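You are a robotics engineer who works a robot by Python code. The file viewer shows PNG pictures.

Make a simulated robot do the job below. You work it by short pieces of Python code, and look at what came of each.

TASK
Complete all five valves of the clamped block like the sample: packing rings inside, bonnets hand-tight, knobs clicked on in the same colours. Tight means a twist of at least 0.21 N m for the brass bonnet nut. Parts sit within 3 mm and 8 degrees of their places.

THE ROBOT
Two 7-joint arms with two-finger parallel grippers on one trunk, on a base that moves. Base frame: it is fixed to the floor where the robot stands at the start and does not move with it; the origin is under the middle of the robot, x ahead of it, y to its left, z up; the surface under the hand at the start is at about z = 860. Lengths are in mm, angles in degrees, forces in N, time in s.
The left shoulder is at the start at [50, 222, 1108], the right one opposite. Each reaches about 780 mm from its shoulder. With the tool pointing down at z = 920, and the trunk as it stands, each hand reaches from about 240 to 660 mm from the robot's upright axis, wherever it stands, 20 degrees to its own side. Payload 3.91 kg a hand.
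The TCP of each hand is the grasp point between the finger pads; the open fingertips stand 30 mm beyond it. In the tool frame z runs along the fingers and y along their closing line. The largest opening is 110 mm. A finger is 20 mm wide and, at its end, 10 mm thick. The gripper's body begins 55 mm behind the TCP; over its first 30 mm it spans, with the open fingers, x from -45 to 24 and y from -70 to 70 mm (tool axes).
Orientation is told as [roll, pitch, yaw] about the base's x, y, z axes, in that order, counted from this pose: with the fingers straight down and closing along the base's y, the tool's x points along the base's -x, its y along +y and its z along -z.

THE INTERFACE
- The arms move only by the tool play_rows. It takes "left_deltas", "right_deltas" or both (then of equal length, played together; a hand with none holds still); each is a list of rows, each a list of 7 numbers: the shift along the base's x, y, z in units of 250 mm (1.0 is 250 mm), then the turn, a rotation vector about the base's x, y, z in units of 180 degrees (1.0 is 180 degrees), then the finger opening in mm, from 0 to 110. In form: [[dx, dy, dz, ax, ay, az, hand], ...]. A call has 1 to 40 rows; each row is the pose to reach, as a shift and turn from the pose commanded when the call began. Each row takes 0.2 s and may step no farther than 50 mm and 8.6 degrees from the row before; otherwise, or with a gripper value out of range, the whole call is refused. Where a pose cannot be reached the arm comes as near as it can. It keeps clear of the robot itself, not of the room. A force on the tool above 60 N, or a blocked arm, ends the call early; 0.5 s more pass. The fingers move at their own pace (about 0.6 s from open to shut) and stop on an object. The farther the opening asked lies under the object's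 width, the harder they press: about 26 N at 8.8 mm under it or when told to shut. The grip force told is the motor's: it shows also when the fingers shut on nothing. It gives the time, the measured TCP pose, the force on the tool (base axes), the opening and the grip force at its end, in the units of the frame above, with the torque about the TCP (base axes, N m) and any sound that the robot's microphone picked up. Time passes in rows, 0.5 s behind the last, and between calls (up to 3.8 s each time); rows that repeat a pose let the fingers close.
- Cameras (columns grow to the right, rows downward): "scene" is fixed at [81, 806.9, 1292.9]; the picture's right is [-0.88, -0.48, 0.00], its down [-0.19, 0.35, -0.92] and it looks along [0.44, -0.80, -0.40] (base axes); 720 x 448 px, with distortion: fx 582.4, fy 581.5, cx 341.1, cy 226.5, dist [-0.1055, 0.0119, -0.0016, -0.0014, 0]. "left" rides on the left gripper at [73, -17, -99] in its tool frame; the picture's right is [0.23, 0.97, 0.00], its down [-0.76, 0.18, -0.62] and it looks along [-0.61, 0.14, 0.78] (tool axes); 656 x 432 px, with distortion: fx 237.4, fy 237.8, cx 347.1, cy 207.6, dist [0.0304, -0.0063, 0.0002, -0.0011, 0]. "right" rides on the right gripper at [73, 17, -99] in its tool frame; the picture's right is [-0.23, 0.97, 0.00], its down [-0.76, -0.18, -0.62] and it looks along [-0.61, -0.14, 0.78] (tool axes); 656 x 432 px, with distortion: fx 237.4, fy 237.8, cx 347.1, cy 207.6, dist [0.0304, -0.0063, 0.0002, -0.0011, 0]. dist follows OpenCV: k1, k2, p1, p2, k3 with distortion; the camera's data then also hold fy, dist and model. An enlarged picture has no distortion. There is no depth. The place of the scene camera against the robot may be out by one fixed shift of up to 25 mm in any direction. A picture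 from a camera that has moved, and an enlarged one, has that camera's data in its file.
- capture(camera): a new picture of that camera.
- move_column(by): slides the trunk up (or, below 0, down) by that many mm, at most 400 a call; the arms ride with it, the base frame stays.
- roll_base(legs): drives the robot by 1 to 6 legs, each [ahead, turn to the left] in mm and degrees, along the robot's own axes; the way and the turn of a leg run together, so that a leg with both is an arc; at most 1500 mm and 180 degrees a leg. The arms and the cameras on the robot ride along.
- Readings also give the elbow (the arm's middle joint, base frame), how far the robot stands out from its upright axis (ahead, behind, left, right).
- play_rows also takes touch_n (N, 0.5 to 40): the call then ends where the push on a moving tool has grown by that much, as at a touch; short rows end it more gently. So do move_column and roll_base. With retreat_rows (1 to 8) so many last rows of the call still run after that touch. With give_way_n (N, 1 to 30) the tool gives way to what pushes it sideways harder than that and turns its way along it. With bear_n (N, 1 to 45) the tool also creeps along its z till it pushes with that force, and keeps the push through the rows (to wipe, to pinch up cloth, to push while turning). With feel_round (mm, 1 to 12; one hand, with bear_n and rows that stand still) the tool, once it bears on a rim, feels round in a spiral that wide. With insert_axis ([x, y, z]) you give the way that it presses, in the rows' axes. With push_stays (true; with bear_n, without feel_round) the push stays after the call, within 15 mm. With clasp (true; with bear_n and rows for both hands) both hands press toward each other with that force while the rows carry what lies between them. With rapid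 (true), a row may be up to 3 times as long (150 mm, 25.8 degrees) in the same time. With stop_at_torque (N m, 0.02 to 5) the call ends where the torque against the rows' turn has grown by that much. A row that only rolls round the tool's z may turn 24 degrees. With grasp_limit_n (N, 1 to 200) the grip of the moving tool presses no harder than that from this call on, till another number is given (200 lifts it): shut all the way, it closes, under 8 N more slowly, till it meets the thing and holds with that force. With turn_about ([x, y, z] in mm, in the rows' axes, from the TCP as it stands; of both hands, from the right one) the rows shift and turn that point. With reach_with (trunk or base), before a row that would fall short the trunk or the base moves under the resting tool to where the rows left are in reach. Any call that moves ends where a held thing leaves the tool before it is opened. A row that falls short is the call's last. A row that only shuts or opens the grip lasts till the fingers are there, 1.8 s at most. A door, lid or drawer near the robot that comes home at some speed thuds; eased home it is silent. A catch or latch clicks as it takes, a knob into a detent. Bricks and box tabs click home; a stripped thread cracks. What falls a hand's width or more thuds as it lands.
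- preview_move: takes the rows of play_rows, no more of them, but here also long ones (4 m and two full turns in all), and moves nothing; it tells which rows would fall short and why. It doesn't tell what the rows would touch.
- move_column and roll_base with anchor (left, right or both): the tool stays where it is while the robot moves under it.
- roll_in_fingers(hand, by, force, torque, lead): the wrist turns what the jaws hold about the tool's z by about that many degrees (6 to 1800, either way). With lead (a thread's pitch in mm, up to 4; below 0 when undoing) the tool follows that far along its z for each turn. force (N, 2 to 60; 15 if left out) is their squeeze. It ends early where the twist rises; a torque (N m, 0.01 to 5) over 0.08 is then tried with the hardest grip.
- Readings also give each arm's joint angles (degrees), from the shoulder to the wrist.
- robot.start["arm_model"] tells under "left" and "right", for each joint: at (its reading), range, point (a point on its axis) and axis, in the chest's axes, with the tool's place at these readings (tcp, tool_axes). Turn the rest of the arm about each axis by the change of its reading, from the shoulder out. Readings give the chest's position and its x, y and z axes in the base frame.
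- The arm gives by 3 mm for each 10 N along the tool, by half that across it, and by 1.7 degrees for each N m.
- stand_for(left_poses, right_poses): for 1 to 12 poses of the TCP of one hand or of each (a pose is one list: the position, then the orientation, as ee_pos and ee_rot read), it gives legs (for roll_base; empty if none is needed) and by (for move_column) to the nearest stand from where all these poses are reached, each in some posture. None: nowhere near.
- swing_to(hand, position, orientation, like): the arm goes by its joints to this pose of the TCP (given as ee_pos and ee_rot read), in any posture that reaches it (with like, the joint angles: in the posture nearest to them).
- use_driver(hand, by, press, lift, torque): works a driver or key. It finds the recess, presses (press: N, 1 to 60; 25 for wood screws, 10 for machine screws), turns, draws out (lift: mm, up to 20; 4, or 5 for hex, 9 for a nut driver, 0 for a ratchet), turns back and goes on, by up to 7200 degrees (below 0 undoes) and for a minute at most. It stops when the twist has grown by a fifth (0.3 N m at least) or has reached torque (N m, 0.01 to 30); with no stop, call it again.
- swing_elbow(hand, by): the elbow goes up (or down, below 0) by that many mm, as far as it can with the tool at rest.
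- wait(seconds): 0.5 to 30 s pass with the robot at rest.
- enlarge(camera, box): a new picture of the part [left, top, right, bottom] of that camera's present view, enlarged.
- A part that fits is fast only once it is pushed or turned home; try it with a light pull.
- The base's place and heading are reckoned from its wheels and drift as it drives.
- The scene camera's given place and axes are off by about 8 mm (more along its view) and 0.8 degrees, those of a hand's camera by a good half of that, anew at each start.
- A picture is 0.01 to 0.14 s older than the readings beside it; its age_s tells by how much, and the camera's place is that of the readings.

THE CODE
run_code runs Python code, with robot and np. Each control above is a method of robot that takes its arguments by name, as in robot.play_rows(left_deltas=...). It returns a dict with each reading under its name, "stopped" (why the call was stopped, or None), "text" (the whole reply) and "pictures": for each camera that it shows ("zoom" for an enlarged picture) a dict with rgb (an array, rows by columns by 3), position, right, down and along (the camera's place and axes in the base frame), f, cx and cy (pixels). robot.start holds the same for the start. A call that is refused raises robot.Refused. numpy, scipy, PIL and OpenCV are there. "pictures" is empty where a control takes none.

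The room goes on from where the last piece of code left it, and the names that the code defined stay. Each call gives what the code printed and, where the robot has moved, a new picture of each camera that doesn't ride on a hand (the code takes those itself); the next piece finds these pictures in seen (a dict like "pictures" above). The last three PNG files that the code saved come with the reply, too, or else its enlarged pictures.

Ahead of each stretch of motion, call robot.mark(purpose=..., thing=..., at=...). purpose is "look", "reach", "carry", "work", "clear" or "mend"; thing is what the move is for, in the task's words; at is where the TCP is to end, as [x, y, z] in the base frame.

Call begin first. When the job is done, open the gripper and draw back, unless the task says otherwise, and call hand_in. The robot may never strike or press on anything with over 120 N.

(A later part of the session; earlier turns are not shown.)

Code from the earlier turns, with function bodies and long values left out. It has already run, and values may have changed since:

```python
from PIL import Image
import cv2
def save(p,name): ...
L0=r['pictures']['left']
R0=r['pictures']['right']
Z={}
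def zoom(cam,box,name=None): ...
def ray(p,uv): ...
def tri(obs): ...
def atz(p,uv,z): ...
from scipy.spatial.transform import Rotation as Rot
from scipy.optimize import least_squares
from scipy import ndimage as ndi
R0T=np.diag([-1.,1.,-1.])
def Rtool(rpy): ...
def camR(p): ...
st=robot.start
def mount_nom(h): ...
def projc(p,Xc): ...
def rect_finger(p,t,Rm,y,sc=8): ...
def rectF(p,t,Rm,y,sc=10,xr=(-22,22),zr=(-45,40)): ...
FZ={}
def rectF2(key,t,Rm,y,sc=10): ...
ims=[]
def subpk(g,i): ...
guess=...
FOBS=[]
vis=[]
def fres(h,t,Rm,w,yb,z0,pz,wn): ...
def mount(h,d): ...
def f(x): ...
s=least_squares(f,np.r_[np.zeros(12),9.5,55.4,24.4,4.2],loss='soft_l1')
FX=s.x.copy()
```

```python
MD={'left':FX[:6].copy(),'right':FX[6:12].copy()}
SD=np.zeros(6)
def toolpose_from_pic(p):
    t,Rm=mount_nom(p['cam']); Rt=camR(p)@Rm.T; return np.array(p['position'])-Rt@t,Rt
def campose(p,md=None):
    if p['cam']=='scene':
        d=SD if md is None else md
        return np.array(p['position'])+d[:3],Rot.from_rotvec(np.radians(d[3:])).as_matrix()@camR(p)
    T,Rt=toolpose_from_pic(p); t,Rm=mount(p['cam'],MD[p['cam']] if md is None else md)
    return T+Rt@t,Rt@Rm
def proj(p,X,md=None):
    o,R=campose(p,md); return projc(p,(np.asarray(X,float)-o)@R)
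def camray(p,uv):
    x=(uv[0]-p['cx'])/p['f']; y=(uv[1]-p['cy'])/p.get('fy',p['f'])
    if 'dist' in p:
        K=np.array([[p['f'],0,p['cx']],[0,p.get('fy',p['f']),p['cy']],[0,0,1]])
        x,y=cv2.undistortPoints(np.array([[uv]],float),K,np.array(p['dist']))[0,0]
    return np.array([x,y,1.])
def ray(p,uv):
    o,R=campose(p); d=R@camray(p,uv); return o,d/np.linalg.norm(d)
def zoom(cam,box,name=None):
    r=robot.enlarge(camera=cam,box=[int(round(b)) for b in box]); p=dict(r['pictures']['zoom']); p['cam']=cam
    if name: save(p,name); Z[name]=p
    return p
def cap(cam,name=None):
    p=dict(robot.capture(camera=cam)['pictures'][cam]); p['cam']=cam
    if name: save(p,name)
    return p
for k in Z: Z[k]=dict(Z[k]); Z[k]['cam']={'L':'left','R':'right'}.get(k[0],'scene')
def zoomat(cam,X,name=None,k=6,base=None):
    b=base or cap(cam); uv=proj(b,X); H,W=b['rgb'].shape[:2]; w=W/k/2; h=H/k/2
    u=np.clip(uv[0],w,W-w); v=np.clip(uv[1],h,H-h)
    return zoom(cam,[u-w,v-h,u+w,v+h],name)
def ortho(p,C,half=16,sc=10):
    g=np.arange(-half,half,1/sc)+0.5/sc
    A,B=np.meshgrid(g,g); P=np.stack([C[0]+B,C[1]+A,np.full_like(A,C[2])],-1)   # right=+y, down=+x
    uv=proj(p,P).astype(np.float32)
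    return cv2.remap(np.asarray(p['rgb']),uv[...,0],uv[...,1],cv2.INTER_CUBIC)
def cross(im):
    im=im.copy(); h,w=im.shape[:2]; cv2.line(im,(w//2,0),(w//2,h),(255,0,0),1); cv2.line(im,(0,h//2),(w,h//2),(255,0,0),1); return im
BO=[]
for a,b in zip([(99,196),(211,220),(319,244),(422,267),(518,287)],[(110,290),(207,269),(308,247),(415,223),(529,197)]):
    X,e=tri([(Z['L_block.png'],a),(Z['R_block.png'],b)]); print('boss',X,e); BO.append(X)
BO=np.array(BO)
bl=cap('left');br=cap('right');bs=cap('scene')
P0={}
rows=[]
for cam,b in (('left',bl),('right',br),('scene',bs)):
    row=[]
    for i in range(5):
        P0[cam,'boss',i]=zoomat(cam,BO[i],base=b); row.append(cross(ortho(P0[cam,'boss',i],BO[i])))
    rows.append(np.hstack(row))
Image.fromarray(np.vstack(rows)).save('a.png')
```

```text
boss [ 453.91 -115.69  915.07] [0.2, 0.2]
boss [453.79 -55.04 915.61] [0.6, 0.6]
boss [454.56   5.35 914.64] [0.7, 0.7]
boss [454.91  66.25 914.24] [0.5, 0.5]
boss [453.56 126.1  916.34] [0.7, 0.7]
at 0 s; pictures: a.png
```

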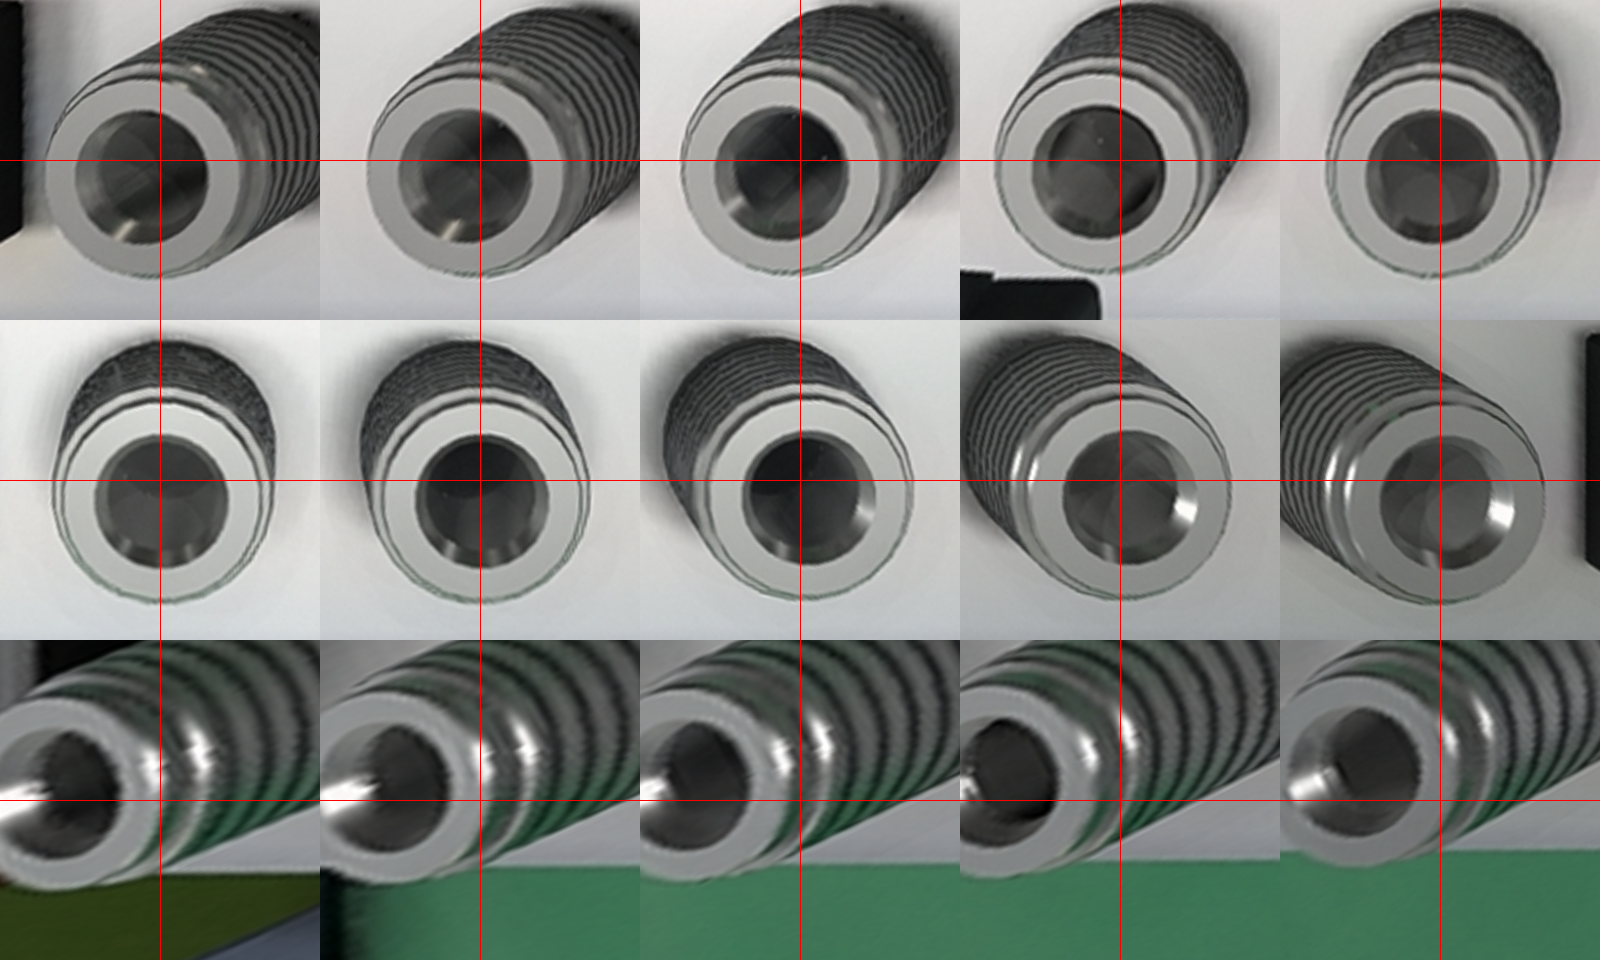

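```python
def sample(p,P,ch=None):
    uv=proj(p,P).astype(np.float32); im=np.asarray(p['rgb']).astype(np.float32)
    g=im.mean(-1) if ch is None else im@np.array(ch,np.float32)
    return cv2.remap(g,uv[...,0],uv[...,1],cv2.INTER_LINEAR)
def fitcirc(p,C,r,pol,search=2.0,ch=None,arc=None,fixr=False,n=90):
    C=np.array(C,float)
    th=np.linspace(0,2*np.pi,n,endpoint=False) if arc is None else np.radians(np.linspace(arc[0],arc[1],n))
    U=np.stack([np.cos(th),np.sin(th),0*th],-1)
    # coarse search
    best=None
    def grad(C,r,w):
        rs=np.arange(r-w-0.3,r+w+0.3,0.04); P=C+U[:,None,:]*rs[None,:,None]
        s=sample(p,P,ch); g=np.gradient(ndi.gaussian_filter1d(s,3,axis=1),axis=1)
        return rs,(g*pol if pol else np.abs(g))
    if search>0.6:
        ds=np.arange(-search,search+0.01,0.2); DX,DY=np.meshgrid(ds,ds); off=np.stack([DX.ravel(),DY.ravel(),0*DX.ravel()],-1)
        a=sample(p,C+off[:,None,:]+U[None]*(r+0.35),ch); b=sample(p,C+off[:,None,:]+U[None]*(r-0.35),ch)
        d=(a-b)*pol if pol else np.abs(a-b)
        C=C+off[np.argmax(np.clip(d,-15,30).mean(1))]
    for w in (0.6,0.4):
        rs,g=grad(C,r,w); g[:,:5]=-1e9; g[:,-5:]=-1e9
        i=g.argmax(1); rr=np.array([rs[0]+0.04*subpk(g[k],i[k]) if 5<i[k]<len(rs)-6 else rs[i[k]] for k in range(len(th))]); wt=np.clip(g.max(1),0,None); wt=np.clip(wt/(np.percentile(wt,60)+1e-9),0,1)
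        Q=C[:2]+U[:,:2]*rr[:,None]
        fn=(lambda x:wt*(np.linalg.norm(Q-x[:2],axis=1)-r)) if fixr else (lambda x:wt*(np.linalg.norm(Q-x[:2],axis=1)-x[2]))
        s=least_squares(fn,np.r_[C[:2],r],loss='cauchy',f_scale=0.08); C[:2]=s.x[:2]; r=r if fixr else s.x[2]
    return C,r,float(np.median(np.abs(s.fun)))
def showfit(p,C,r,half=16,sc=10):
    im=ortho(p,C,half,sc).copy(); c=half*sc
    for rr in np.atleast_1d(r):
        for a in np.linspace(0,2*np.pi,36,endpoint=False): cv2.circle(im,(int(round(c-0.5+rr*sc*np.cos(a))),int(round(c-0.5+rr*sc*np.sin(a)))),1,(255,0,255),-1)
    return im
OBS=[]
def meta(p): return {k:v for k,v in p.items() if k!='rgb'}
def addobs(p,fid,C,view,sig=1.0):
    o,R=campose(p); d=(np.asarray(C)-o)@R; OBS.append(dict(p=meta(p),fid=fid,d=d/d[2],view=view,sig=sig))
rows=[]
for cam,off in (('left',(1.2,-1.4,0)),('right',(1.7,0.4,0)),('scene',(-1.5,-10.5,0))):
    row=[]
    for i in range(5):
        p=P0[cam,'boss',i]; C,r,e=fitcirc(p,BO[i]+off,6.65,+1,search=3); print(cam,i,C,round(r,2),round(e,3)); row.append(showfit(p,C,r)); addobs(p,('boss',i),C,cam+'0')
    rows.append(np.hstack(row))
Image.fromarray(np.vstack(rows)).save('a.png')
RI=np.array([atz(Z['L_tray.png'],a,875) for a in [(131,135),(200,173),(320,185),(426,214),(513,232)]])
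NE=np.array([atz(Z['L_tray.png'],a,938) for a in [(109,292),(221,314),(329,337),(432,358)]]); NE=np.vstack([NE,2*NE[3]-NE[2]])
print(RI,NE)
rows=[]
for cam,b in (('left',bl),('scene',bs)):
    for nm,A in (('ring',RI),('needle',NE)):
        row=[]
        for i in range(5):
            P0[cam,nm,i]=zoomat(cam,A[i],base=b); row.append(cross(ortho(P0[cam,nm,i],A[i],half=20,sc=8)))
        rows.append(np.hstack(row))
Image.fromarray(np.vstack(rows)).save('b.png')
```

```text
left 0 [ 455.67 -117.52  915.07] 6.69 0.022
left 1 [455.42 -56.55 915.61] 6.68 0.027
left 2 [455.93   3.52 914.64] 6.71 0.024
left 3 [456.11  64.13 914.24] 6.7 0.015
left 4 [455.26 125.35 916.34] 6.68 0.024
right 0 [ 456.06 -115.54  915.07] 6.71 0.016
right 1 [455.93 -54.82 915.61] 6.7 0.015
right 2 [456.35   6.24 914.64] 6.72 0.012
right 3 [456.68  67.25 914.24] 6.73 0.014
right 4 [455.86 126.79 916.34] 6.69 0.025
scene 0 [ 453.34 -126.21  915.07] 6.6 0.044
scene 1 [452.58 -64.58 915.61] 6.57 0.036
scene 2 [453.09  -6.22 914.64] 6.6 0.029
scene 3 [453.11  53.56 914.24] 6.6 0.029
scene 4 [450.74 117.6  916.34] 6.56 0.027
[[436.45 236.45 875.  ]
 [447.02 273.3  875.  ]
 [439.6  331.66 875.  ]
 [441.94 388.36 875.  ]
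 [441.01 435.14 875.  ]] [[484.69 237.11 938.  ]
 [484.26 289.24 938.  ]
 [484.75 341.65 938.  ]
 [484.74 393.25 938.  ]
 [484.73 444.85 938.  ]]
at 0 s; pictures: a.png, b.png
```

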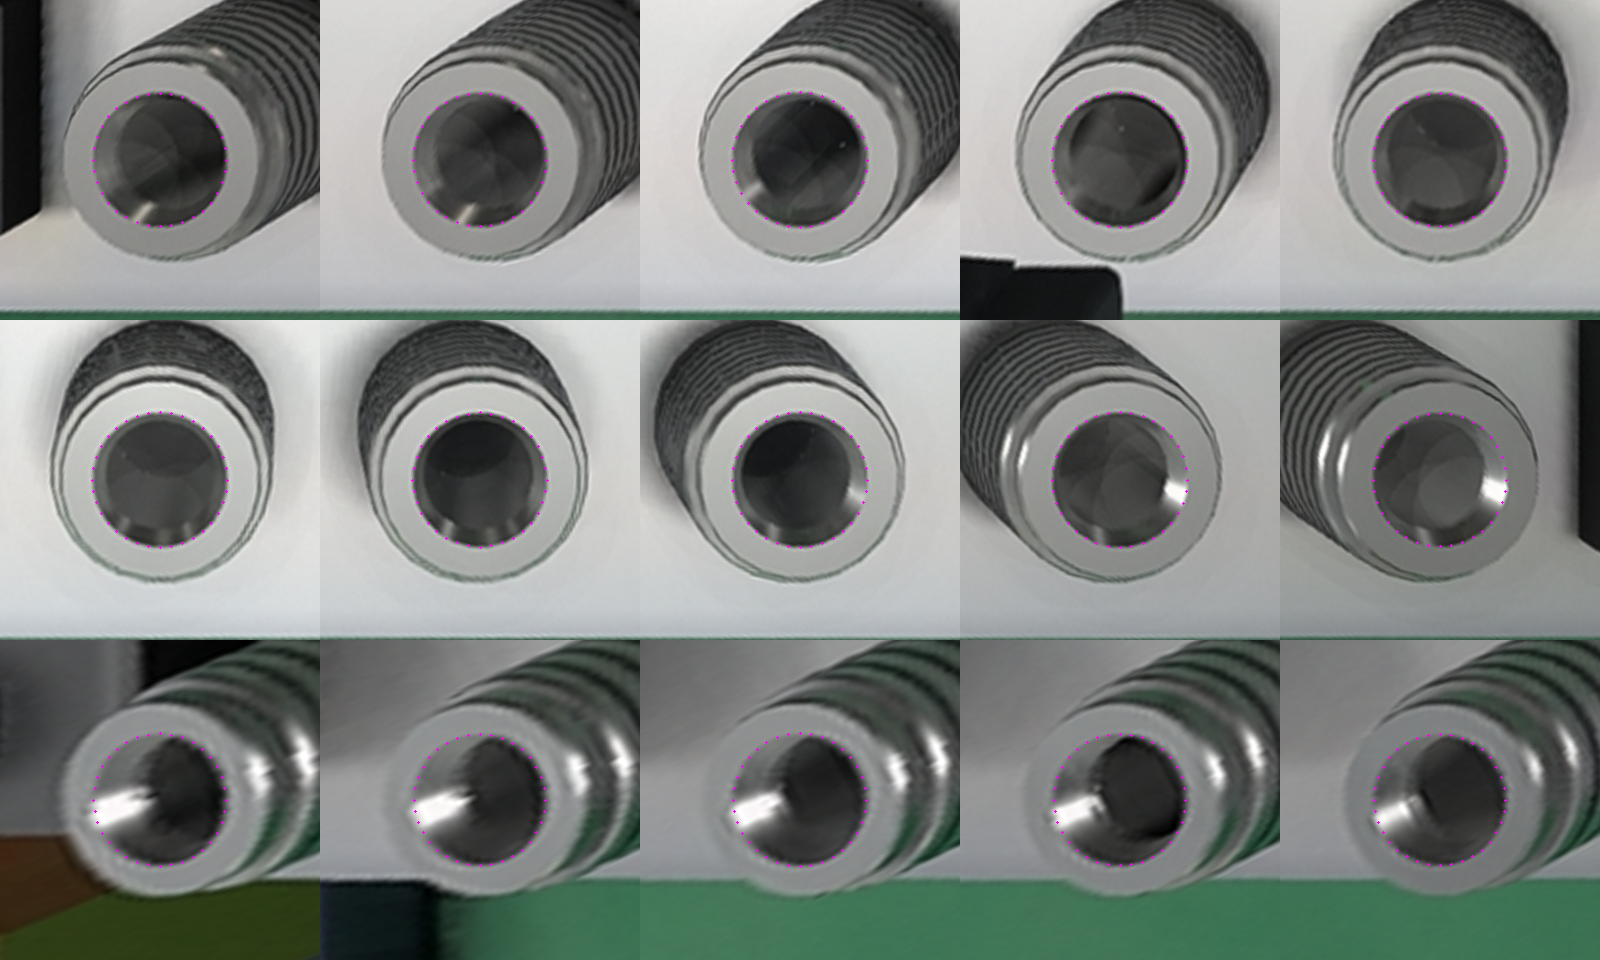

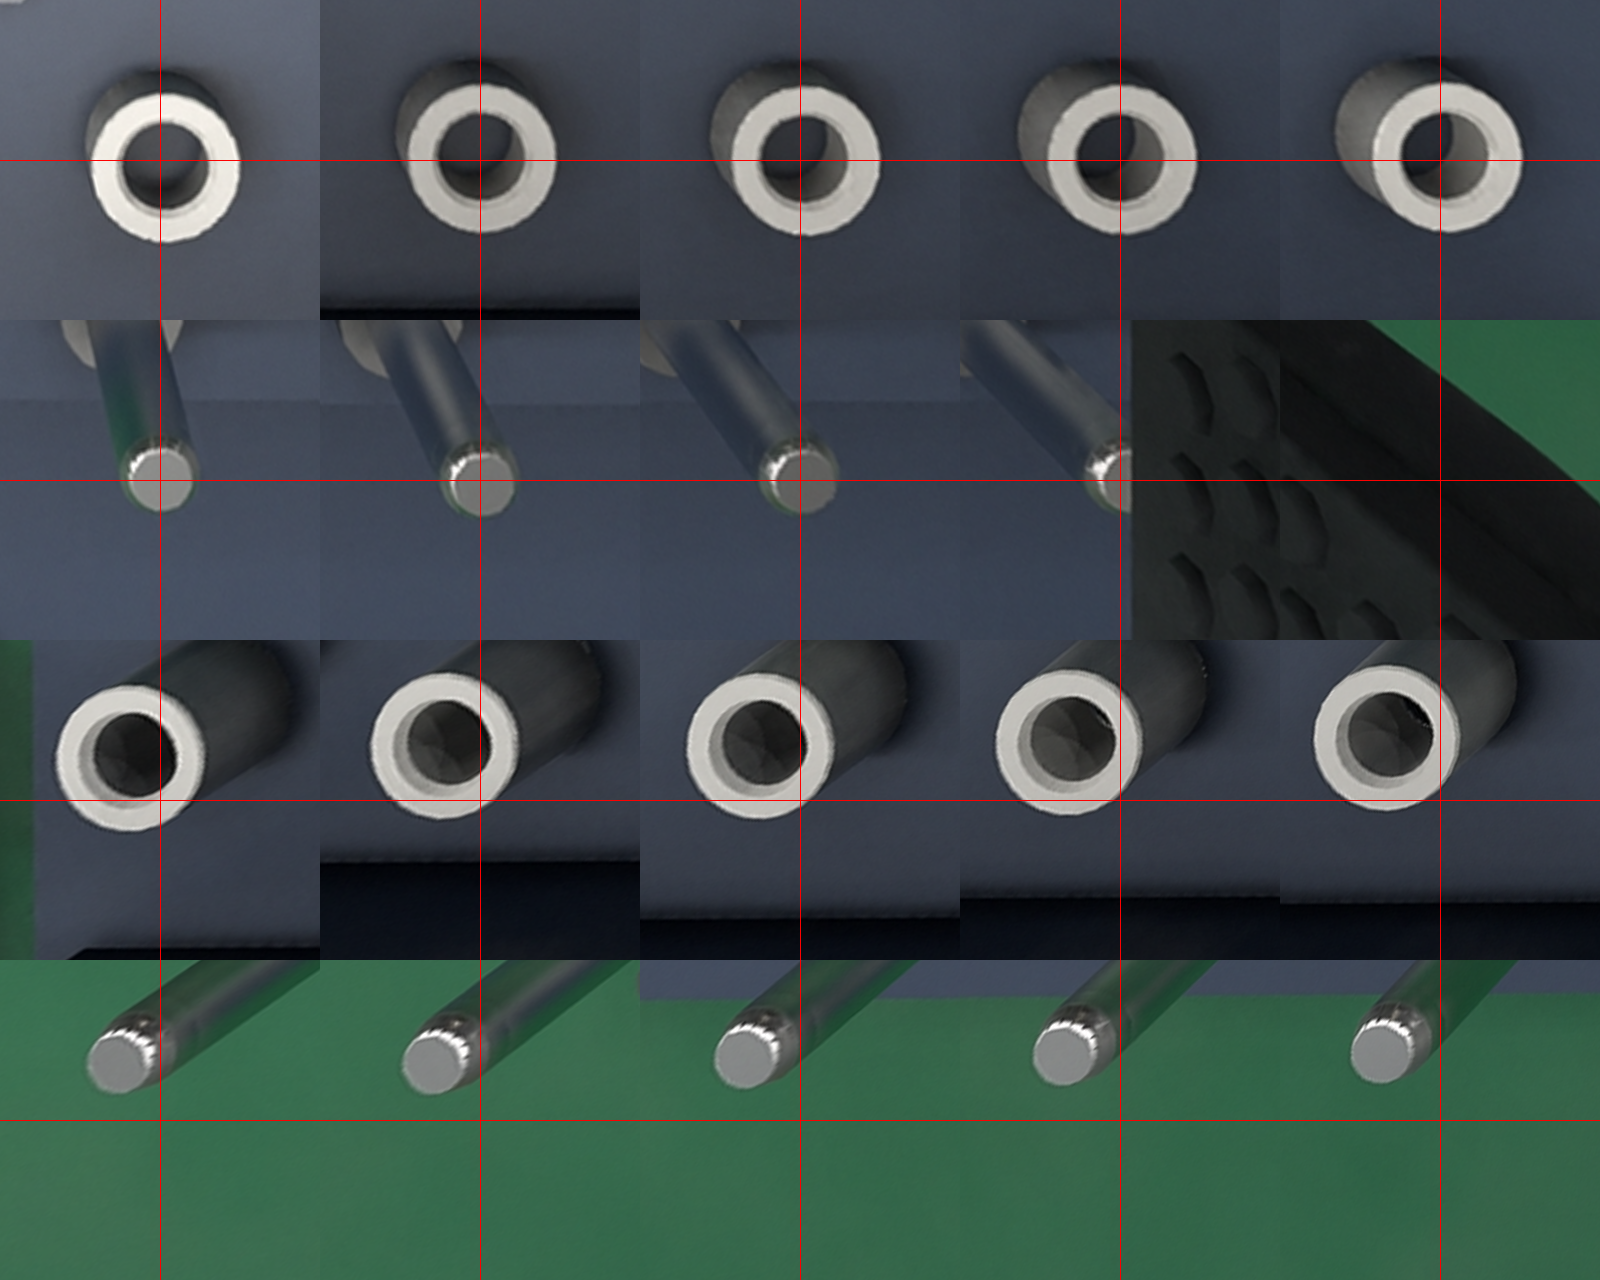

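```python
rows=[]
for cam,offr,offn in (('left',(0,0.5,0),(0,0,0)),('scene',(-6.5,-5.5,0),(-7.5,-6.3,0))):
    for nm,A,off,r0 in (('ring',RI,offr,9.2),('needle',NE,offn,3.9)):
        row=[]
        for i in range(5):
            p=P0[cam,nm,i]
            if cam=='left' and nm=='needle' and i>2: row.append(np.zeros((240,240,3),np.uint8)); continue
            C,r,e=fitcirc(p,A[i]+off,r0,-1,search=3,arc=(-130,100) if nm=='needle' else None,fixr=(nm=='needle')); print(cam,nm,i,C,round(r,2),round(e,3)); row.append(showfit(p,C,r,half=12)); addobs(p,(nm,i),C,cam+'0',sig=2 if nm=='needle' else 1)
        rows.append(np.hstack(row))
Image.fromarray(np.vstack(rows)).save('a.png')
KN=np.array([atz(Z['R_tray.png'],a,882) for a in [(86,243),(195,239),(314,232),(397,174),(506,150)]])[::-1]
BN=np.array([atz(Z['R_tray.png'],a,894) for a in [(188,365),(287,358),(378,340),(468,323),(551,275)]])[::-1]
print(KN,BN)
rows=[]
for cam,b in (('right',br),('scene',bs)):
    for nm,A in (('knob',KN),('bonnet',BN)):
        row=[]
        for i in range(5):
            P0[cam,nm,i]=zoomat(cam,A[i],base=b); row.append(cross(ortho(P0[cam,nm,i],A[i],half=32,sc=5)))
        rows.append(np.hstack(row))
Image.fromarray(np.vstack(rows)).save('b.png')
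```

```text
left ring 0 [437.44 237.16 875.  ] 9.22 0.039
left ring 1 [446.83 273.55 875.  ] 9.22 0.036
left ring 2 [439.69 332.39 875.  ] 9.25 0.028
left ring 3 [441.9  388.63 875.  ] 9.27 0.037
left ring 4 [440.69 436.04 875.  ] 9.27 0.037
left needle 0 [484.64 237.2  938.  ] 3.9 0.045
left needle 1 [484.83 289.56 938.  ] 3.9 0.039
left needle 2 [484.97 342.01 938.  ] 3.9 0.063
scene ring 0 [431.26 232.77 875.  ] 9.12 0.059
scene ring 1 [440.28 268.91 875.  ] 9.11 0.05
scene ring 2 [432.88 326.7  875.  ] 9.1 0.05
scene ring 3 [434.75 381.98 875.  ] 9.09 0.046
scene ring 4 [433.26 428.49 875.  ] 9.08 0.032
scene needle 0 [477.47 231.98 938.  ] 3.9 0.057
scene needle 1 [477.11 283.49 938.  ] 3.9 0.06
scene needle 2 [476.9  334.87 938.  ] 3.9 0.056
scene needle 3 [476.5  386.25 938.  ] 3.9 0.064
scene needle 4 [476.22 437.54 938.  ] 3.9 0.07
[[ 447.3  -225.74  882.  ]
 [ 446.69 -278.29  882.  ]
 [ 464.67 -329.99  882.  ]
 [ 455.08 -387.39  882.  ]
 [ 445.06 -439.7   882.  ]] [[ 506.25 -224.1   894.  ]
 [ 522.78 -273.63  894.  ]
 [ 522.03 -321.9   894.  ]
 [ 521.71 -372.47  894.  ]
 [ 514.13 -424.52  894.  ]]
at 0 s; pictures: a.png, b.png
```

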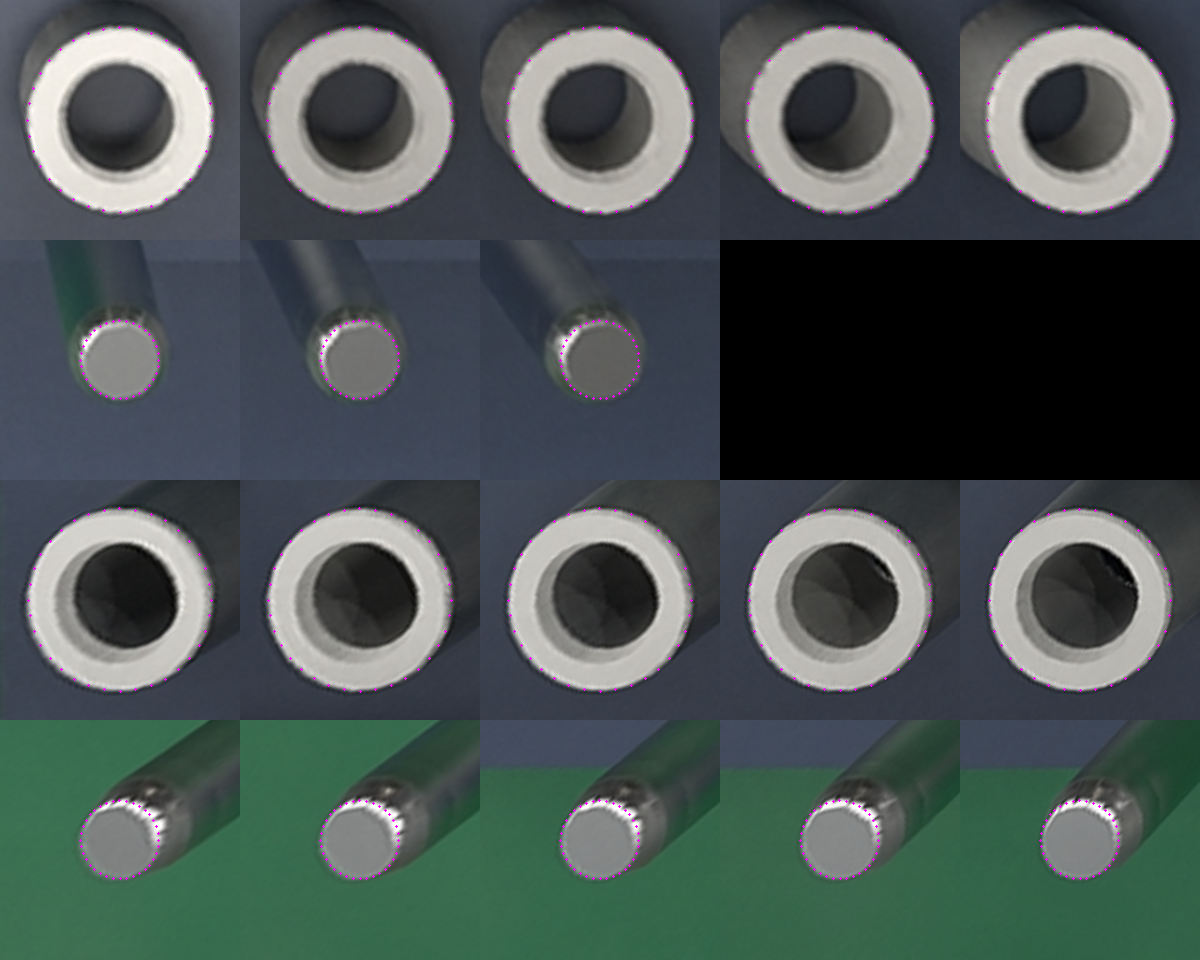

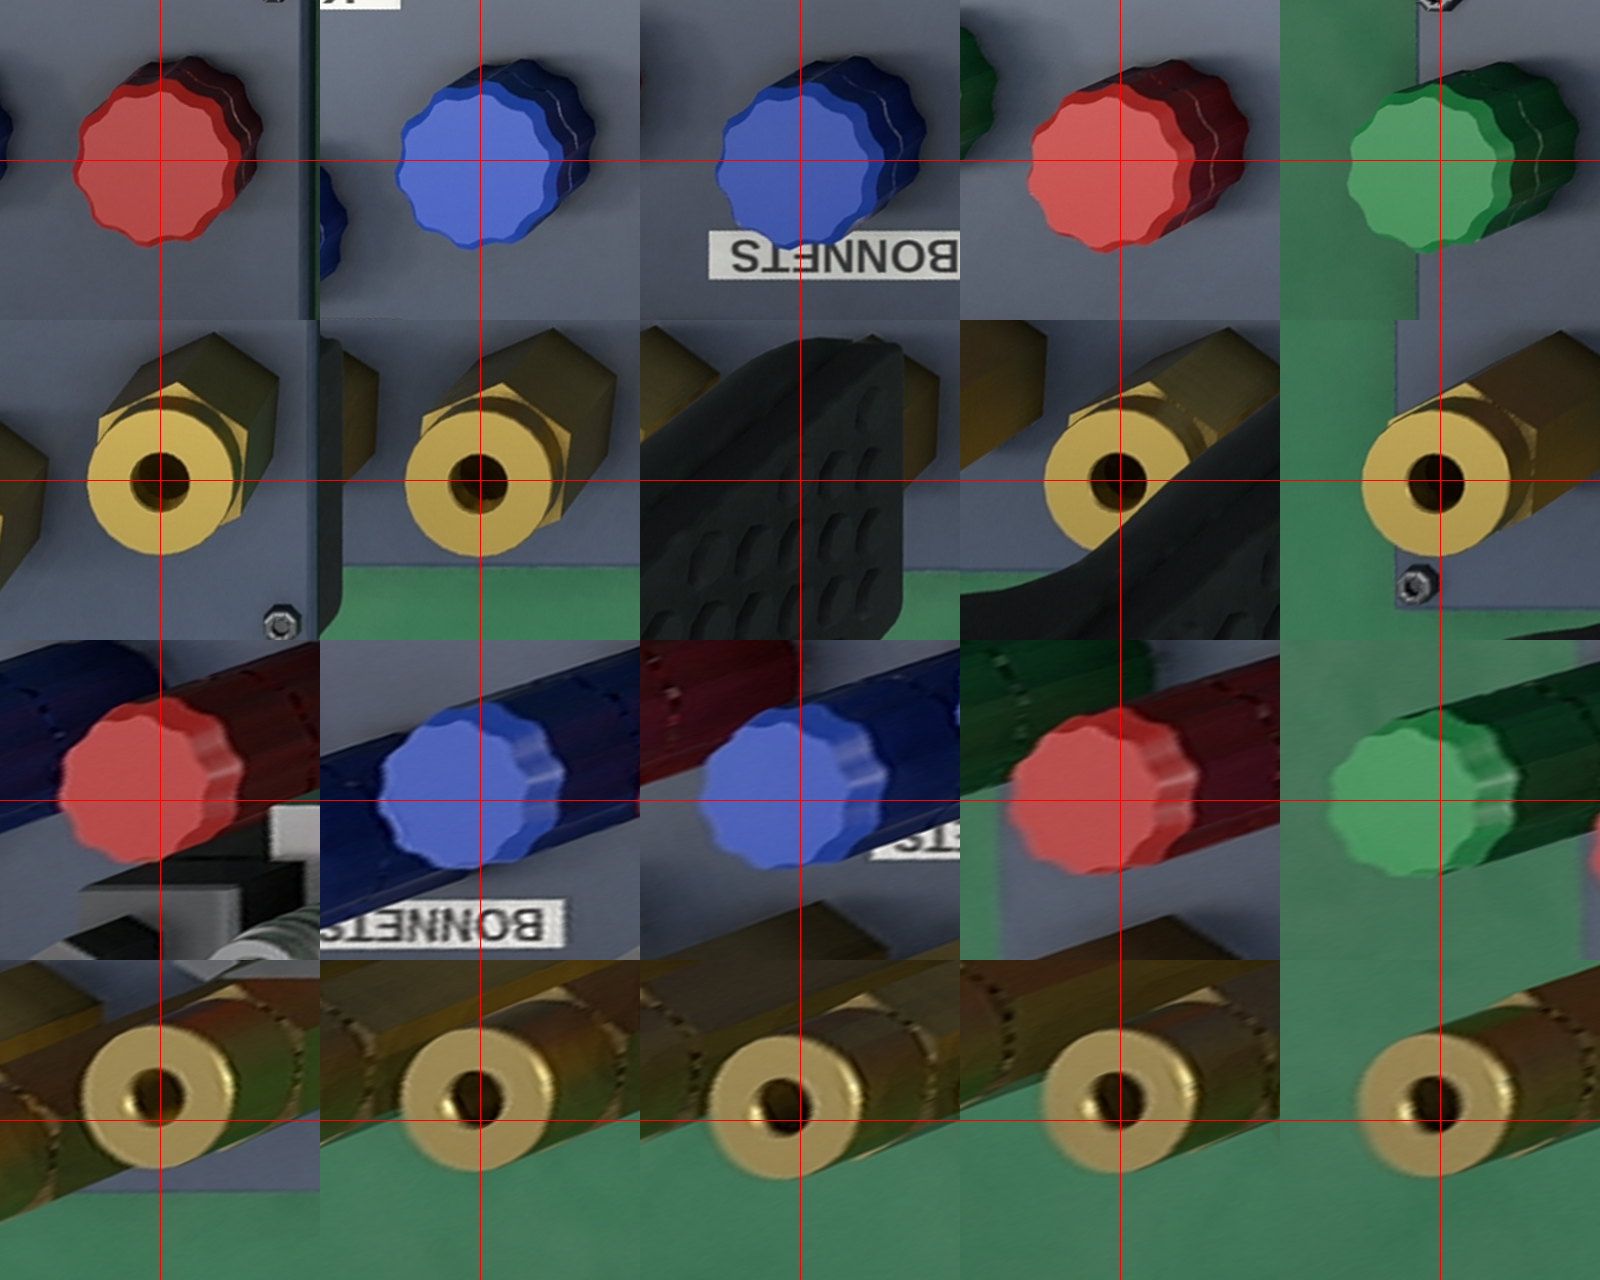

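```python
def knobfit(p,C):
    im=ortho(p,C,half=24,sc=8).astype(float); h=im.shape[0]//2
    c0=np.median(im[h-30:h+30,h-30:h+30].reshape(-1,3),0)
    d=np.linalg.norm(cv2.GaussianBlur(im,(0,0),1)-c0,axis=-1); m=d<0.16*np.linalg.norm(c0)
    lab,n=ndi.label(ndi.binary_opening(m,iterations=2)); m=ndi.binary_fill_holes(lab==lab[h,h]); cy,cx=ndi.center_of_mass(m)
    C2=np.array(C,float)+[(cy+0.5-h)/8,(cx+0.5-h)/8,0]
    yy,xx=np.nonzero(m); a=np.arctan2(xx-cx,yy-cy); ph=np.degrees(np.angle(np.exp(12j*a).sum()))/12
    return C2,np.sqrt(m.sum()/np.pi)/8,ph
rows=[]
for cam,offk,offb in (('right',(1,-1,0),(0.5,-0.3,0)),('scene',(-2,-4,0),(-4,-1,0))):
    row=[]
    for i in range(5):
        p=P0[cam,'knob',i]; C,r,ph=knobfit(p,KN[i]+offk); print(cam,'knob',i,C,round(r,2),round(ph,1)); row.append(showfit(p,C,r,half=20,sc=6)); addobs(p,('knob',i),C,cam+'0',sig=3 if cam=='right' else 6)
    rows.append(np.hstack(row)); row=[]
    for i in range(5):
        p=P0[cam,'bonnet',i]
        if cam=='right' and i==2: row.append(np.zeros((240,240,3),np.uint8)); continue
        C,r,e=fitcirc(p,BN[i]+offb,6.0,+1,search=3); print(cam,'bonnet',i,C,round(r,2),round(e,3)); row.append(showfit(p,C,r,half=20,sc=6)); addobs(p,('bonnet',i),C,cam+'0',sig=1 if cam=='right' else 3)
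    rows.append(np.hstack(row))
Image.fromarray(np.vstack(rows)).save('a.png')
F={}
for nm,A in (('boss',BO),('ring',RI),('needle',NE),('knob',KN),('bonnet',BN)):
    for i in range(5): F[nm,i]=A[i].copy()
VN={}
def BA(psig=0.3,rsig=0.04,verbose=True):
    global SD,FX
    fids=sorted({o['fid'] for o in OBS}); kinds=sorted({f[0] for f in fids}); views=sorted({o['view'] for o in OBS if o['p']['cam']!='scene'})
    fi={f:i for i,f in enumerate(fids)}; ki={k:i for i,k in enumerate(kinds)}; vi={v:i for i,v in enumerate(views)}
    n0=22; n1=n0+2*len(fids); n2=n1+len(kinds)
    x0=np.r_[FX,SD,np.ravel([F[f][:2] for f in fids]),[np.mean([F[f][2] for f in fids if f[0]==k]) for k in kinds],np.ravel([VN.get(v,np.zeros(6)) for v in views])]
    vp={}
    for o in OBS: vp.setdefault(o['view'],o['p'])
    tp={v:toolpose_from_pic(vp[v]) for v in views}
    def res(x,split=False):
        r=[]; pose={}
        M={h:mount(h,x[6*i:6*i+6]) for i,h in enumerate(('left','right'))}
        for v,p in vp.items():
            if p['cam']=='scene': pose[v]=campose(p,x[16:22])
            else:
                n=x[n2+6*vi[v]:n2+6*vi[v]+6]; T,Rt=tp[v]; T=T+n[:3]; Rt=Rot.from_rotvec(np.radians(n[3:])).as_matrix()@Rt; t,Rm=M[p['cam']]; pose[v]=(T+Rt@t,Rt@Rm)
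        for o in OBS:
            X=np.r_[x[n0+2*fi[o['fid']]:n0+2*fi[o['fid']]+2],x[n1+ki[o['fid'][0]]]]; c,R=pose[o['view']]; d=(X-c)@R
            e=(d[:2]/d[2]-o['d'][:2])*d[2]; r+=list(e if split else e/(0.08*o['sig']))
        if split: return np.array(r).reshape(-1,2)
        for i,h in enumerate(('left','right')):
            d=x[6*i:6*i+6]; r+=list(np.array(fres(h,*M[h],*x[12:16],0))*0.6); r+=list(d[:3]/4)+list(d[3:]/0.45)
        r+=[(x[13]-55.4)/0.3]+list(x[16:19]/15)+list(x[19:22]/0.8)
        n=x[n2:].reshape(-1,6); r+=list((n[:,:3]/psig).ravel())+list((n[:,3:]/rsig).ravel())
        return np.array(r)
    s=least_squares(res,x0,loss='soft_l1'); x=s.x
    FX=x[:16].copy(); MD['left']=x[:6].copy(); MD['right']=x[6:12].copy(); SD=x[16:22].copy()
    for f in fids: F[f]=np.r_[x[n0+2*fi[f]:n0+2*fi[f]+2],x[n1+ki[f[0]]]]
    for v in views: VN[v]=x[n2+6*vi[v]:n2+6*vi[v]+6].copy()
    if verbose:
        sd=np.sqrt(np.diag(np.linalg.inv(s.jac.T@s.jac)))
        print('L',MD['left'],'R',MD['right'],'S',SD,FX[12:]); print('sd',sd[:12],sd[n0:n0+2],sd[n1:n2])
        for k in kinds: print(k,np.round([F[f] for f in fids if f[0]==k],2).tolist())
        e=res(x,True)
        for v in vp: print(v,VN.get(v),'rms',np.sqrt(np.mean([e[j]**2 for j,o in enumerate(OBS) if o['view']==v])).round(3))
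BA()
```

```text
right knob 0 [ 448.65 -227.12  882.  ] 14.53 -13.6
right knob 1 [ 448.56 -279.46  882.  ] 14.57 6.6
right knob 2 [ 466.71 -331.34  882.  ] 14.55 13.8
right knob 3 [ 457.51 -390.74  882.  ] 14.54 6.6
right knob 4 [ 447.53 -443.36  882.  ] 14.56 8.2
right bonnet 0 [ 506.75 -224.13  894.  ] 5.99 0.034
right bonnet 1 [ 523.61 -274.05  894.  ] 6.0 0.035
right bonnet 3 [ 522.27 -373.02  894.  ] 5.96 0.038
right bonnet 4 [ 514.89 -425.55  894.  ] 5.96 0.054
scene knob 0 [ 445.02 -230.64  882.  ] 14.39 9.4
scene knob 1 [ 445.5  -282.97  882.  ] 14.57 10.1
scene knob 2 [ 463.38 -334.04  882.  ] 14.79 4.9
scene knob 3 [ 454.95 -393.5   882.  ] 14.62 -14.1
scene knob 4 [ 445.54 -446.14  882.  ] 15.15 -13.1
scene bonnet 0 [ 501.74 -224.79  894.  ] 5.81 0.145
scene bonnet 1 [ 518.5  -274.06  894.  ] 5.45 0.145
scene bonnet 2 [ 519.44 -324.72  894.  ] 5.44 0.149
scene bonnet 3 [ 517.88 -373.17  894.  ] 5.78 0.1
scene bonnet 4 [ 511.16 -425.65  894.  ] 5.56 0.121
L [-2.87  1.45  6.34  0.07 -0.16  0.06] R [ 0.52  0.17 -0.9   0.11 -0.22  0.05] S [-2.23 14.11 10.16  0.33 -0.28 -0.07] [ 9.71 55.41 24.42  4.2 ]
sd [0.43 0.19 0.67 0.05 0.12 0.06 0.45 0.21 0.71 0.05 0.12 0.06] [0.97 0.76] [1.36 1.21 1.39 1.2  1.31]
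bonnet [[506.11, -223.39, 894.47], [522.95, -273.16, 894.47], [523.54, -323.63, 894.47], [521.64, -371.81, 894.47], [514.32, -424.16, 894.47]]
boss [[453.69, -114.87, 919.81], [453.76, -54.87, 919.81], [453.76, 5.2, 919.81], [453.85, 65.22, 919.81], [453.91, 125.28, 919.81]]
knob [[447.85, -226.26, 883.11], [447.84, -278.39, 883.11], [465.93, -329.99, 883.11], [456.84, -389.11, 883.11], [446.95, -441.47, 883.11]]
needle [[483.99, 236.42, 939.79], [484.1, 288.48, 939.79], [484.24, 340.59, 939.79], [484.27, 392.65, 939.79], [484.39, 444.76, 939.79]]
ring [[437.94, 236.57, 874.52], [447.41, 273.04, 874.52], [440.21, 331.85, 874.52], [442.45, 388.08, 874.52], [441.23, 435.45, 874.52]]
left0 [ 0.07  0.   -0.06 -0.02 -0.    0.  ] rms 0.027
right0 [-0.07 -0.    0.06  0.01  0.    0.  ] rms 0.016
scene0 None rms 0.067
at 0 s; pictures: a.png
```

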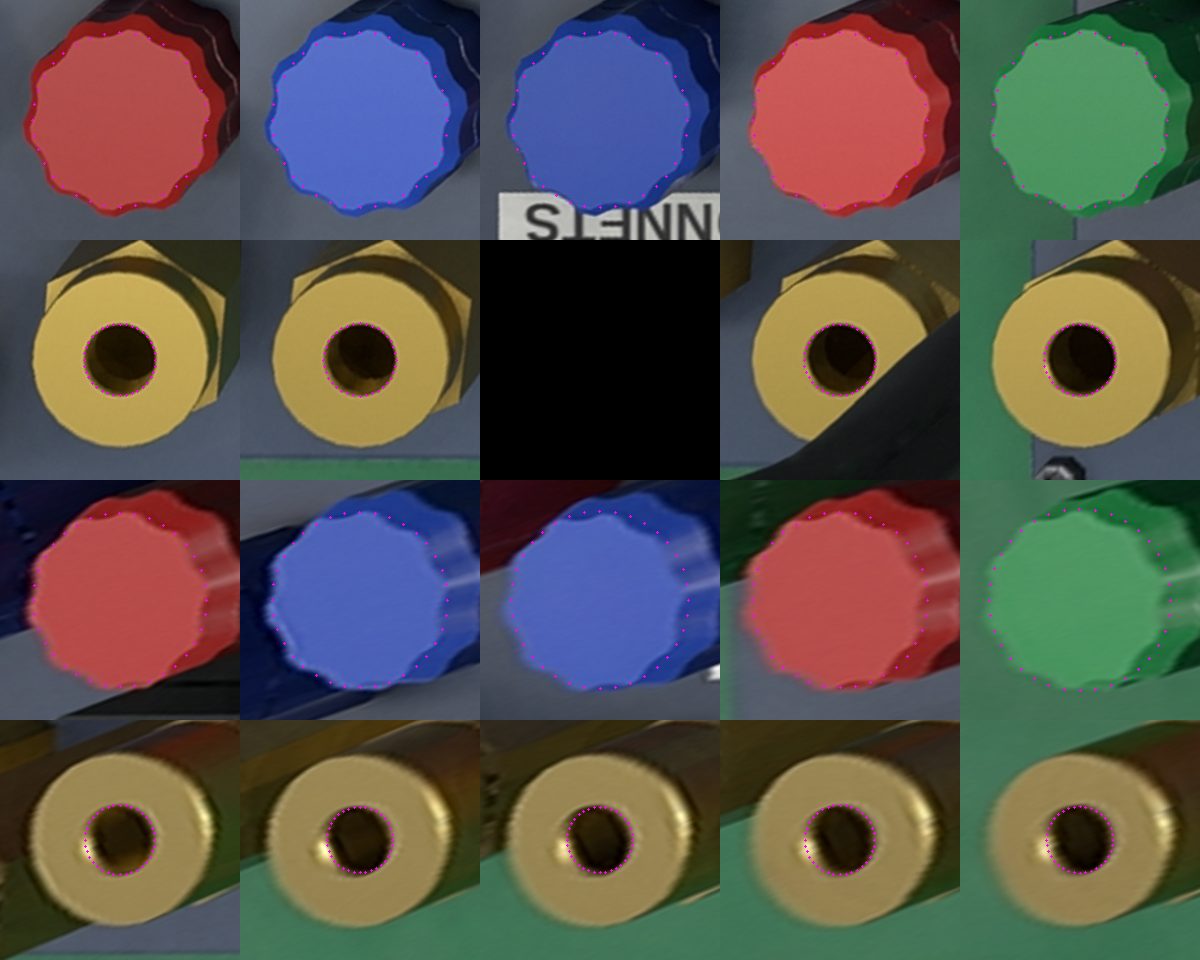

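```python
def sideview(p,C,zr,half=25,sc=6,grid=5):
    o,R=campose(p); n=np.array(C[:2])-o[:2]; n/=np.linalg.norm(n); e=np.array([n[1],-n[0],0])
    g=np.arange(-half,half,1/sc)+0.5/sc; zs=np.arange(zr[1],zr[0],-1/sc)-0.5/sc
    A,B=np.meshgrid(g,zs); P=np.array([C[0],C[1],0])+A[...,None]*e+B[...,None]*np.array([0,0,1.])
    uv=proj(p,P).astype(np.float32); im=cv2.remap(np.asarray(p['rgb']),uv[...,0],uv[...,1],cv2.INTER_CUBIC)
    im=(255*(im/255.)**0.7).astype(np.uint8).copy()
    for z in np.arange(np.ceil(zr[0]/grid)*grid,zr[1],grid):
        v=int(round((zr[1]-z)*sc)); cv2.line(im,(0,v),(12,v),(255,255,0),1); cv2.line(im,(im.shape[1]-12,v),(im.shape[1],v),(255,255,0),1)
        if z%10==0: cv2.putText(im,str(int(z)),(14,v+4),cv2.FONT_HERSHEY_SIMPLEX,0.4,(255,255,0),1)
    c=int(half*sc)
    for v in range(0,im.shape[0],10): cv2.line(im,(c,v),(c,v+2),(255,0,0),1)
    return im
def circ3(im,p,C,r,col=(255,0,255)):
    th=np.linspace(0,2*np.pi,48,endpoint=False); uv=proj(p,np.array(C)+r*np.stack([np.cos(th),np.sin(th),0*th],-1))
    for u,v in uv: cv2.circle(im,(int(round(u)),int(round(v))),1,col,-1)
ims=[]
for f,zc in ((('needle',4),915),(('ring',4),870),(('boss',4),910),(('bonnet',4),880),(('knob',4),875)):
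    C=F[f].copy(); C[2]=zc; p=zoomat('scene',C,k=5,base=bs); ims.append(sideview(p,C,(zc-40,zc+40),sc=7))
Image.fromarray(np.hstack(ims)).save('a.png')
pS=zoom('scene',[10,115,230,315],'Ssample.png')
pS2=zoom('scene',[20,150,140,250],'b.png')
```

```text
at 0 s; pictures: a.png, Ssample.png, b.png
```

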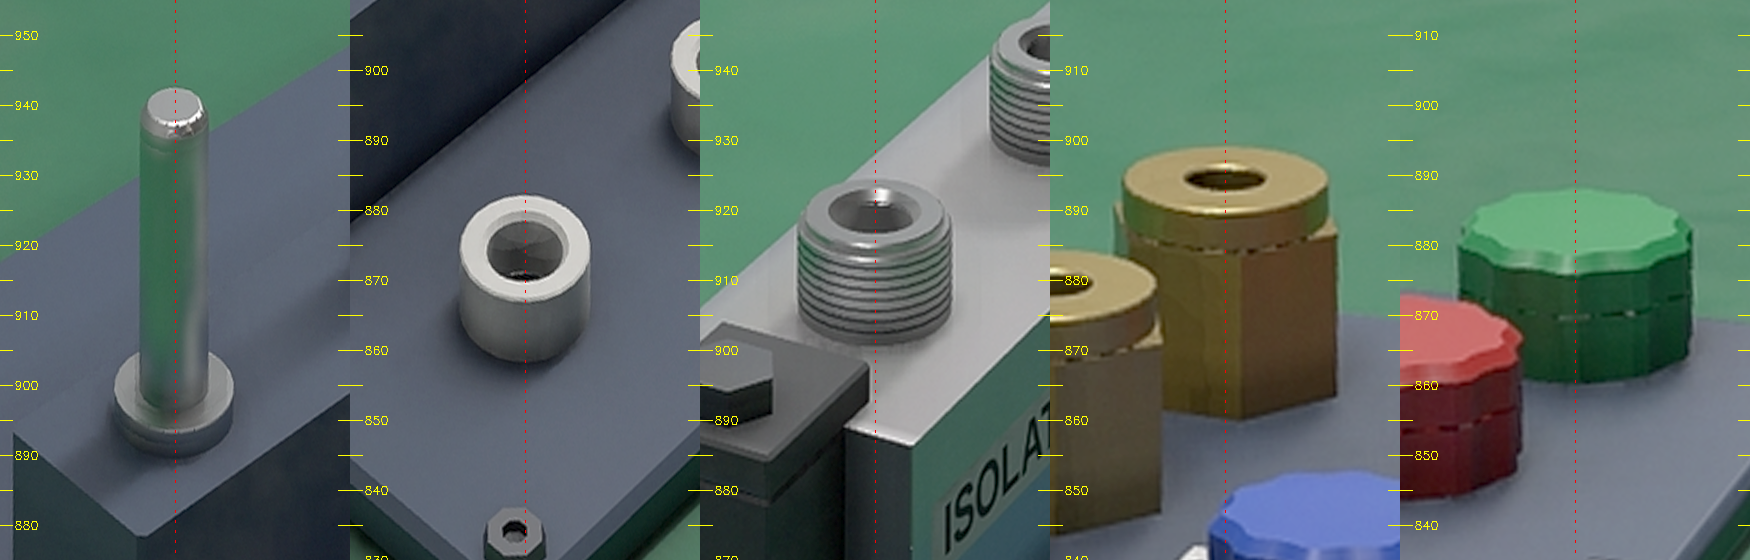

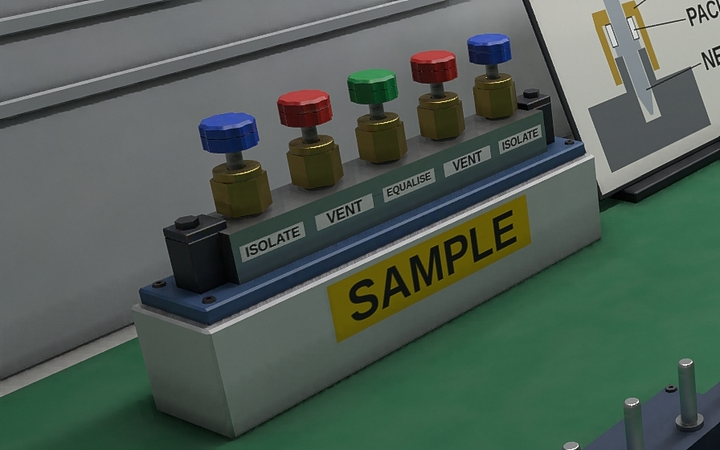

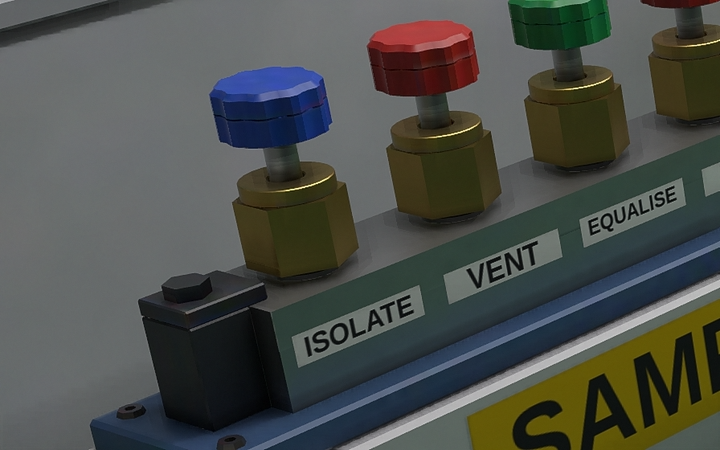

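```python
ST=dict(robot.start); LOG=[]
def pos(h): return np.array(ST[h+'_ee_pos'],float)
def rot(h): return np.array(ST[h+'_ee_rot'],float)
def upd(r,h=None,show=True):
    for k,v in r.items():
        if k not in('pictures',): ST[k]=v
    LOG.append({k:v for k,v in r.items() if k!='pictures'})
    if show:
        for hh in ([h] if h else ['left','right']):
            print(hh,'t',r.get('time_s'),'pos',r.get(hh+'_ee_pos'),'rot',r.get(hh+'_ee_rot'),'F',r.get(hh+'_wrist_force'),'T',r.get(hh+'_torque'),'gap',r.get(hh+'_finger_gap'),'gf',r.get(hh+'_gripper_force'),'stop',r.get('stopped'))
        known=('ee_pos','ee_rot','wrist_force','torque:','finger_gap','gripper_force','joint angles','elbow','trunk travel','robot x','stands out','chest','time_s')
        ex=[l for l in r.get('text','').split('\n') if l.strip() and not any(k in l for k in known)]
        if ex: print('   >>',' | '.join(ex))
    return r
def dense(pts,rad):
    pts=[np.array(p,float) for p in pts]; out=[pts[0]]
    def line(a,b):
        n=max(2,int(np.linalg.norm(b-a)/0.5)); out.extend(list(np.linspace(a,b,n)[1:]))
    cur=pts[0]
    for i in range(1,len(pts)-1):
        a,b,c=pts[i-1],pts[i],pts[i+1]; la=np.linalg.norm(b-cur); lc=np.linalg.norm(c-b)
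        rr=rad[i-1] if np.ndim(rad) else rad
        r1,r2=(rr if np.ndim(rr) else (rr,rr))
        r1=min(r1,la); r2=min(r2,lc*(0.5 if i<len(pts)-2 else 1))
        s=b+(cur-b)/max(la,1e-9)*r1; e=b+(c-b)/lc*r2
        line(cur,s)
        for t in np.linspace(0,1,max(4,int((r1+r2)/0.5)))[1:]: out.append((1-t)**2*s+2*t*(1-t)*b+t*t*e)
        cur=e
    line(cur,pts[-1]); out=np.array(out); keep=np.r_[True,np.linalg.norm(np.diff(out,axis=0),axis=1)>1e-6]
    return out[keep]
def timed(pts,rad=30,vmax=200,acc=350,vfun=None,n=None):
    D=dense(pts,rad)
    if len(D)<3: return np.array([pts[-1]]*(n or 1),float)
    ds=np.linalg.norm(np.diff(D,axis=0),axis=1); s=np.r_[0,np.cumsum(ds)]
    T=np.diff(D,axis=0)/ds[:,None]; k=np.r_[0,np.linalg.norm(np.diff(T,axis=0),axis=1)/ds[1:],0]; k=ndi.uniform_filter1d(k,9)
    v=np.minimum(vmax,np.sqrt(acc/np.maximum(k,1e-6)))
    if vfun: v=np.minimum(v,[vfun(P,si,s[-1]) for P,si in zip(D,s)])
    v[0]=v[-1]=0
    for i in range(1,len(v)): v[i]=min(v[i],np.sqrt(v[i-1]**2+2*acc*ds[i-1]))
    for i in range(len(v)-2,-1,-1): v[i]=min(v[i],np.sqrt(v[i+1]**2+2*acc*ds[i]))
    t=np.r_[0,np.cumsum(2*ds/(v[1:]+v[:-1]+1e-9))]; N=max(int(np.ceil(t[-1]/0.2)),n or 1)
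    tt=np.linspace(0,t[-1],N+1)[1:]
    return np.stack([np.interp(tt,t,D[:,j]) for j in range(3)],1)
GAP={'left':110.,'right':110.}
def smooth(u): u=np.clip(u,0,1); return u*u*(3-2*u)
def mkrows(h,wps,gap=None,rpy=None,gspan=(0,0.7),rspan=(0,0.9),start=None,**kw):
    P0_=pos(h) if start is None else np.array(start,float); P=timed([P0_]+list(wps),**kw); N=len(P); u=np.arange(1,N+1)/N
    g0=GAP[h]; g1=g0 if gap is None else gap
    g=g0+(g1-g0)*smooth((u-gspan[0])/(gspan[1]-gspan[0]))
    rv=np.zeros(3) if rpy is None else np.degrees((Rot.from_euler('xyz',rpy,degrees=True)*Rot.from_euler('xyz',rot(h),degrees=True).inv()).as_rotvec())
    A=smooth((u-rspan[0])/(rspan[1]-rspan[0]))[:,None]*rv
    return np.c_[(P-P0_)/250,A/180,g].tolist()
def play(h,rows,show=True,**kw):
    r=robot.play_rows(**{h+'_deltas':rows},**kw); GAP[h]=rows[-1][6]; return upd(r,h,show)
def prev(h,pts):
    rows=[list((np.array(p)-pos(h))/250)+[0,0,0,40] for p in pts]
    print(h,robot.preview_move(**{h+'_deltas':rows})['text'])
prev('right',[(514,-424,960),(514,-424,905),(514,-424,1020),(454,-115,1020),(454,-115,945),(454,-115,1020),(454,125,1020),(454,125,945),(454,125,1020),(447,-441,1000),(447,-441,898)])
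prev('left',[(484,236,985),(484,236,940),(484,445,1000),(484,445,940),(441,435,896),(438,236,896),(454,125,1010),(454,125,950),(454,5,1010),(454,5,950)])
print(len(mkrows('left',[(484,236.4,1030),(484,236.4,985)],gap=30,rad=60)),len(mkrows('right',[(514,-424,1020),(514,-424,960)],gap=50,rad=60)))
```

```text
right every row is in reach
left left hand would fall short: row 7, 8, 9, 10 (row 7: joint 1, 2 at its end (1 is at the shoulder); short by 8.0 mm and 0.0 degrees; another posture of the arm reaches the last pose; with reach_with the robot looks for a place from which the rows are in reach)
10 14
at 0 s; pictures: scene
```

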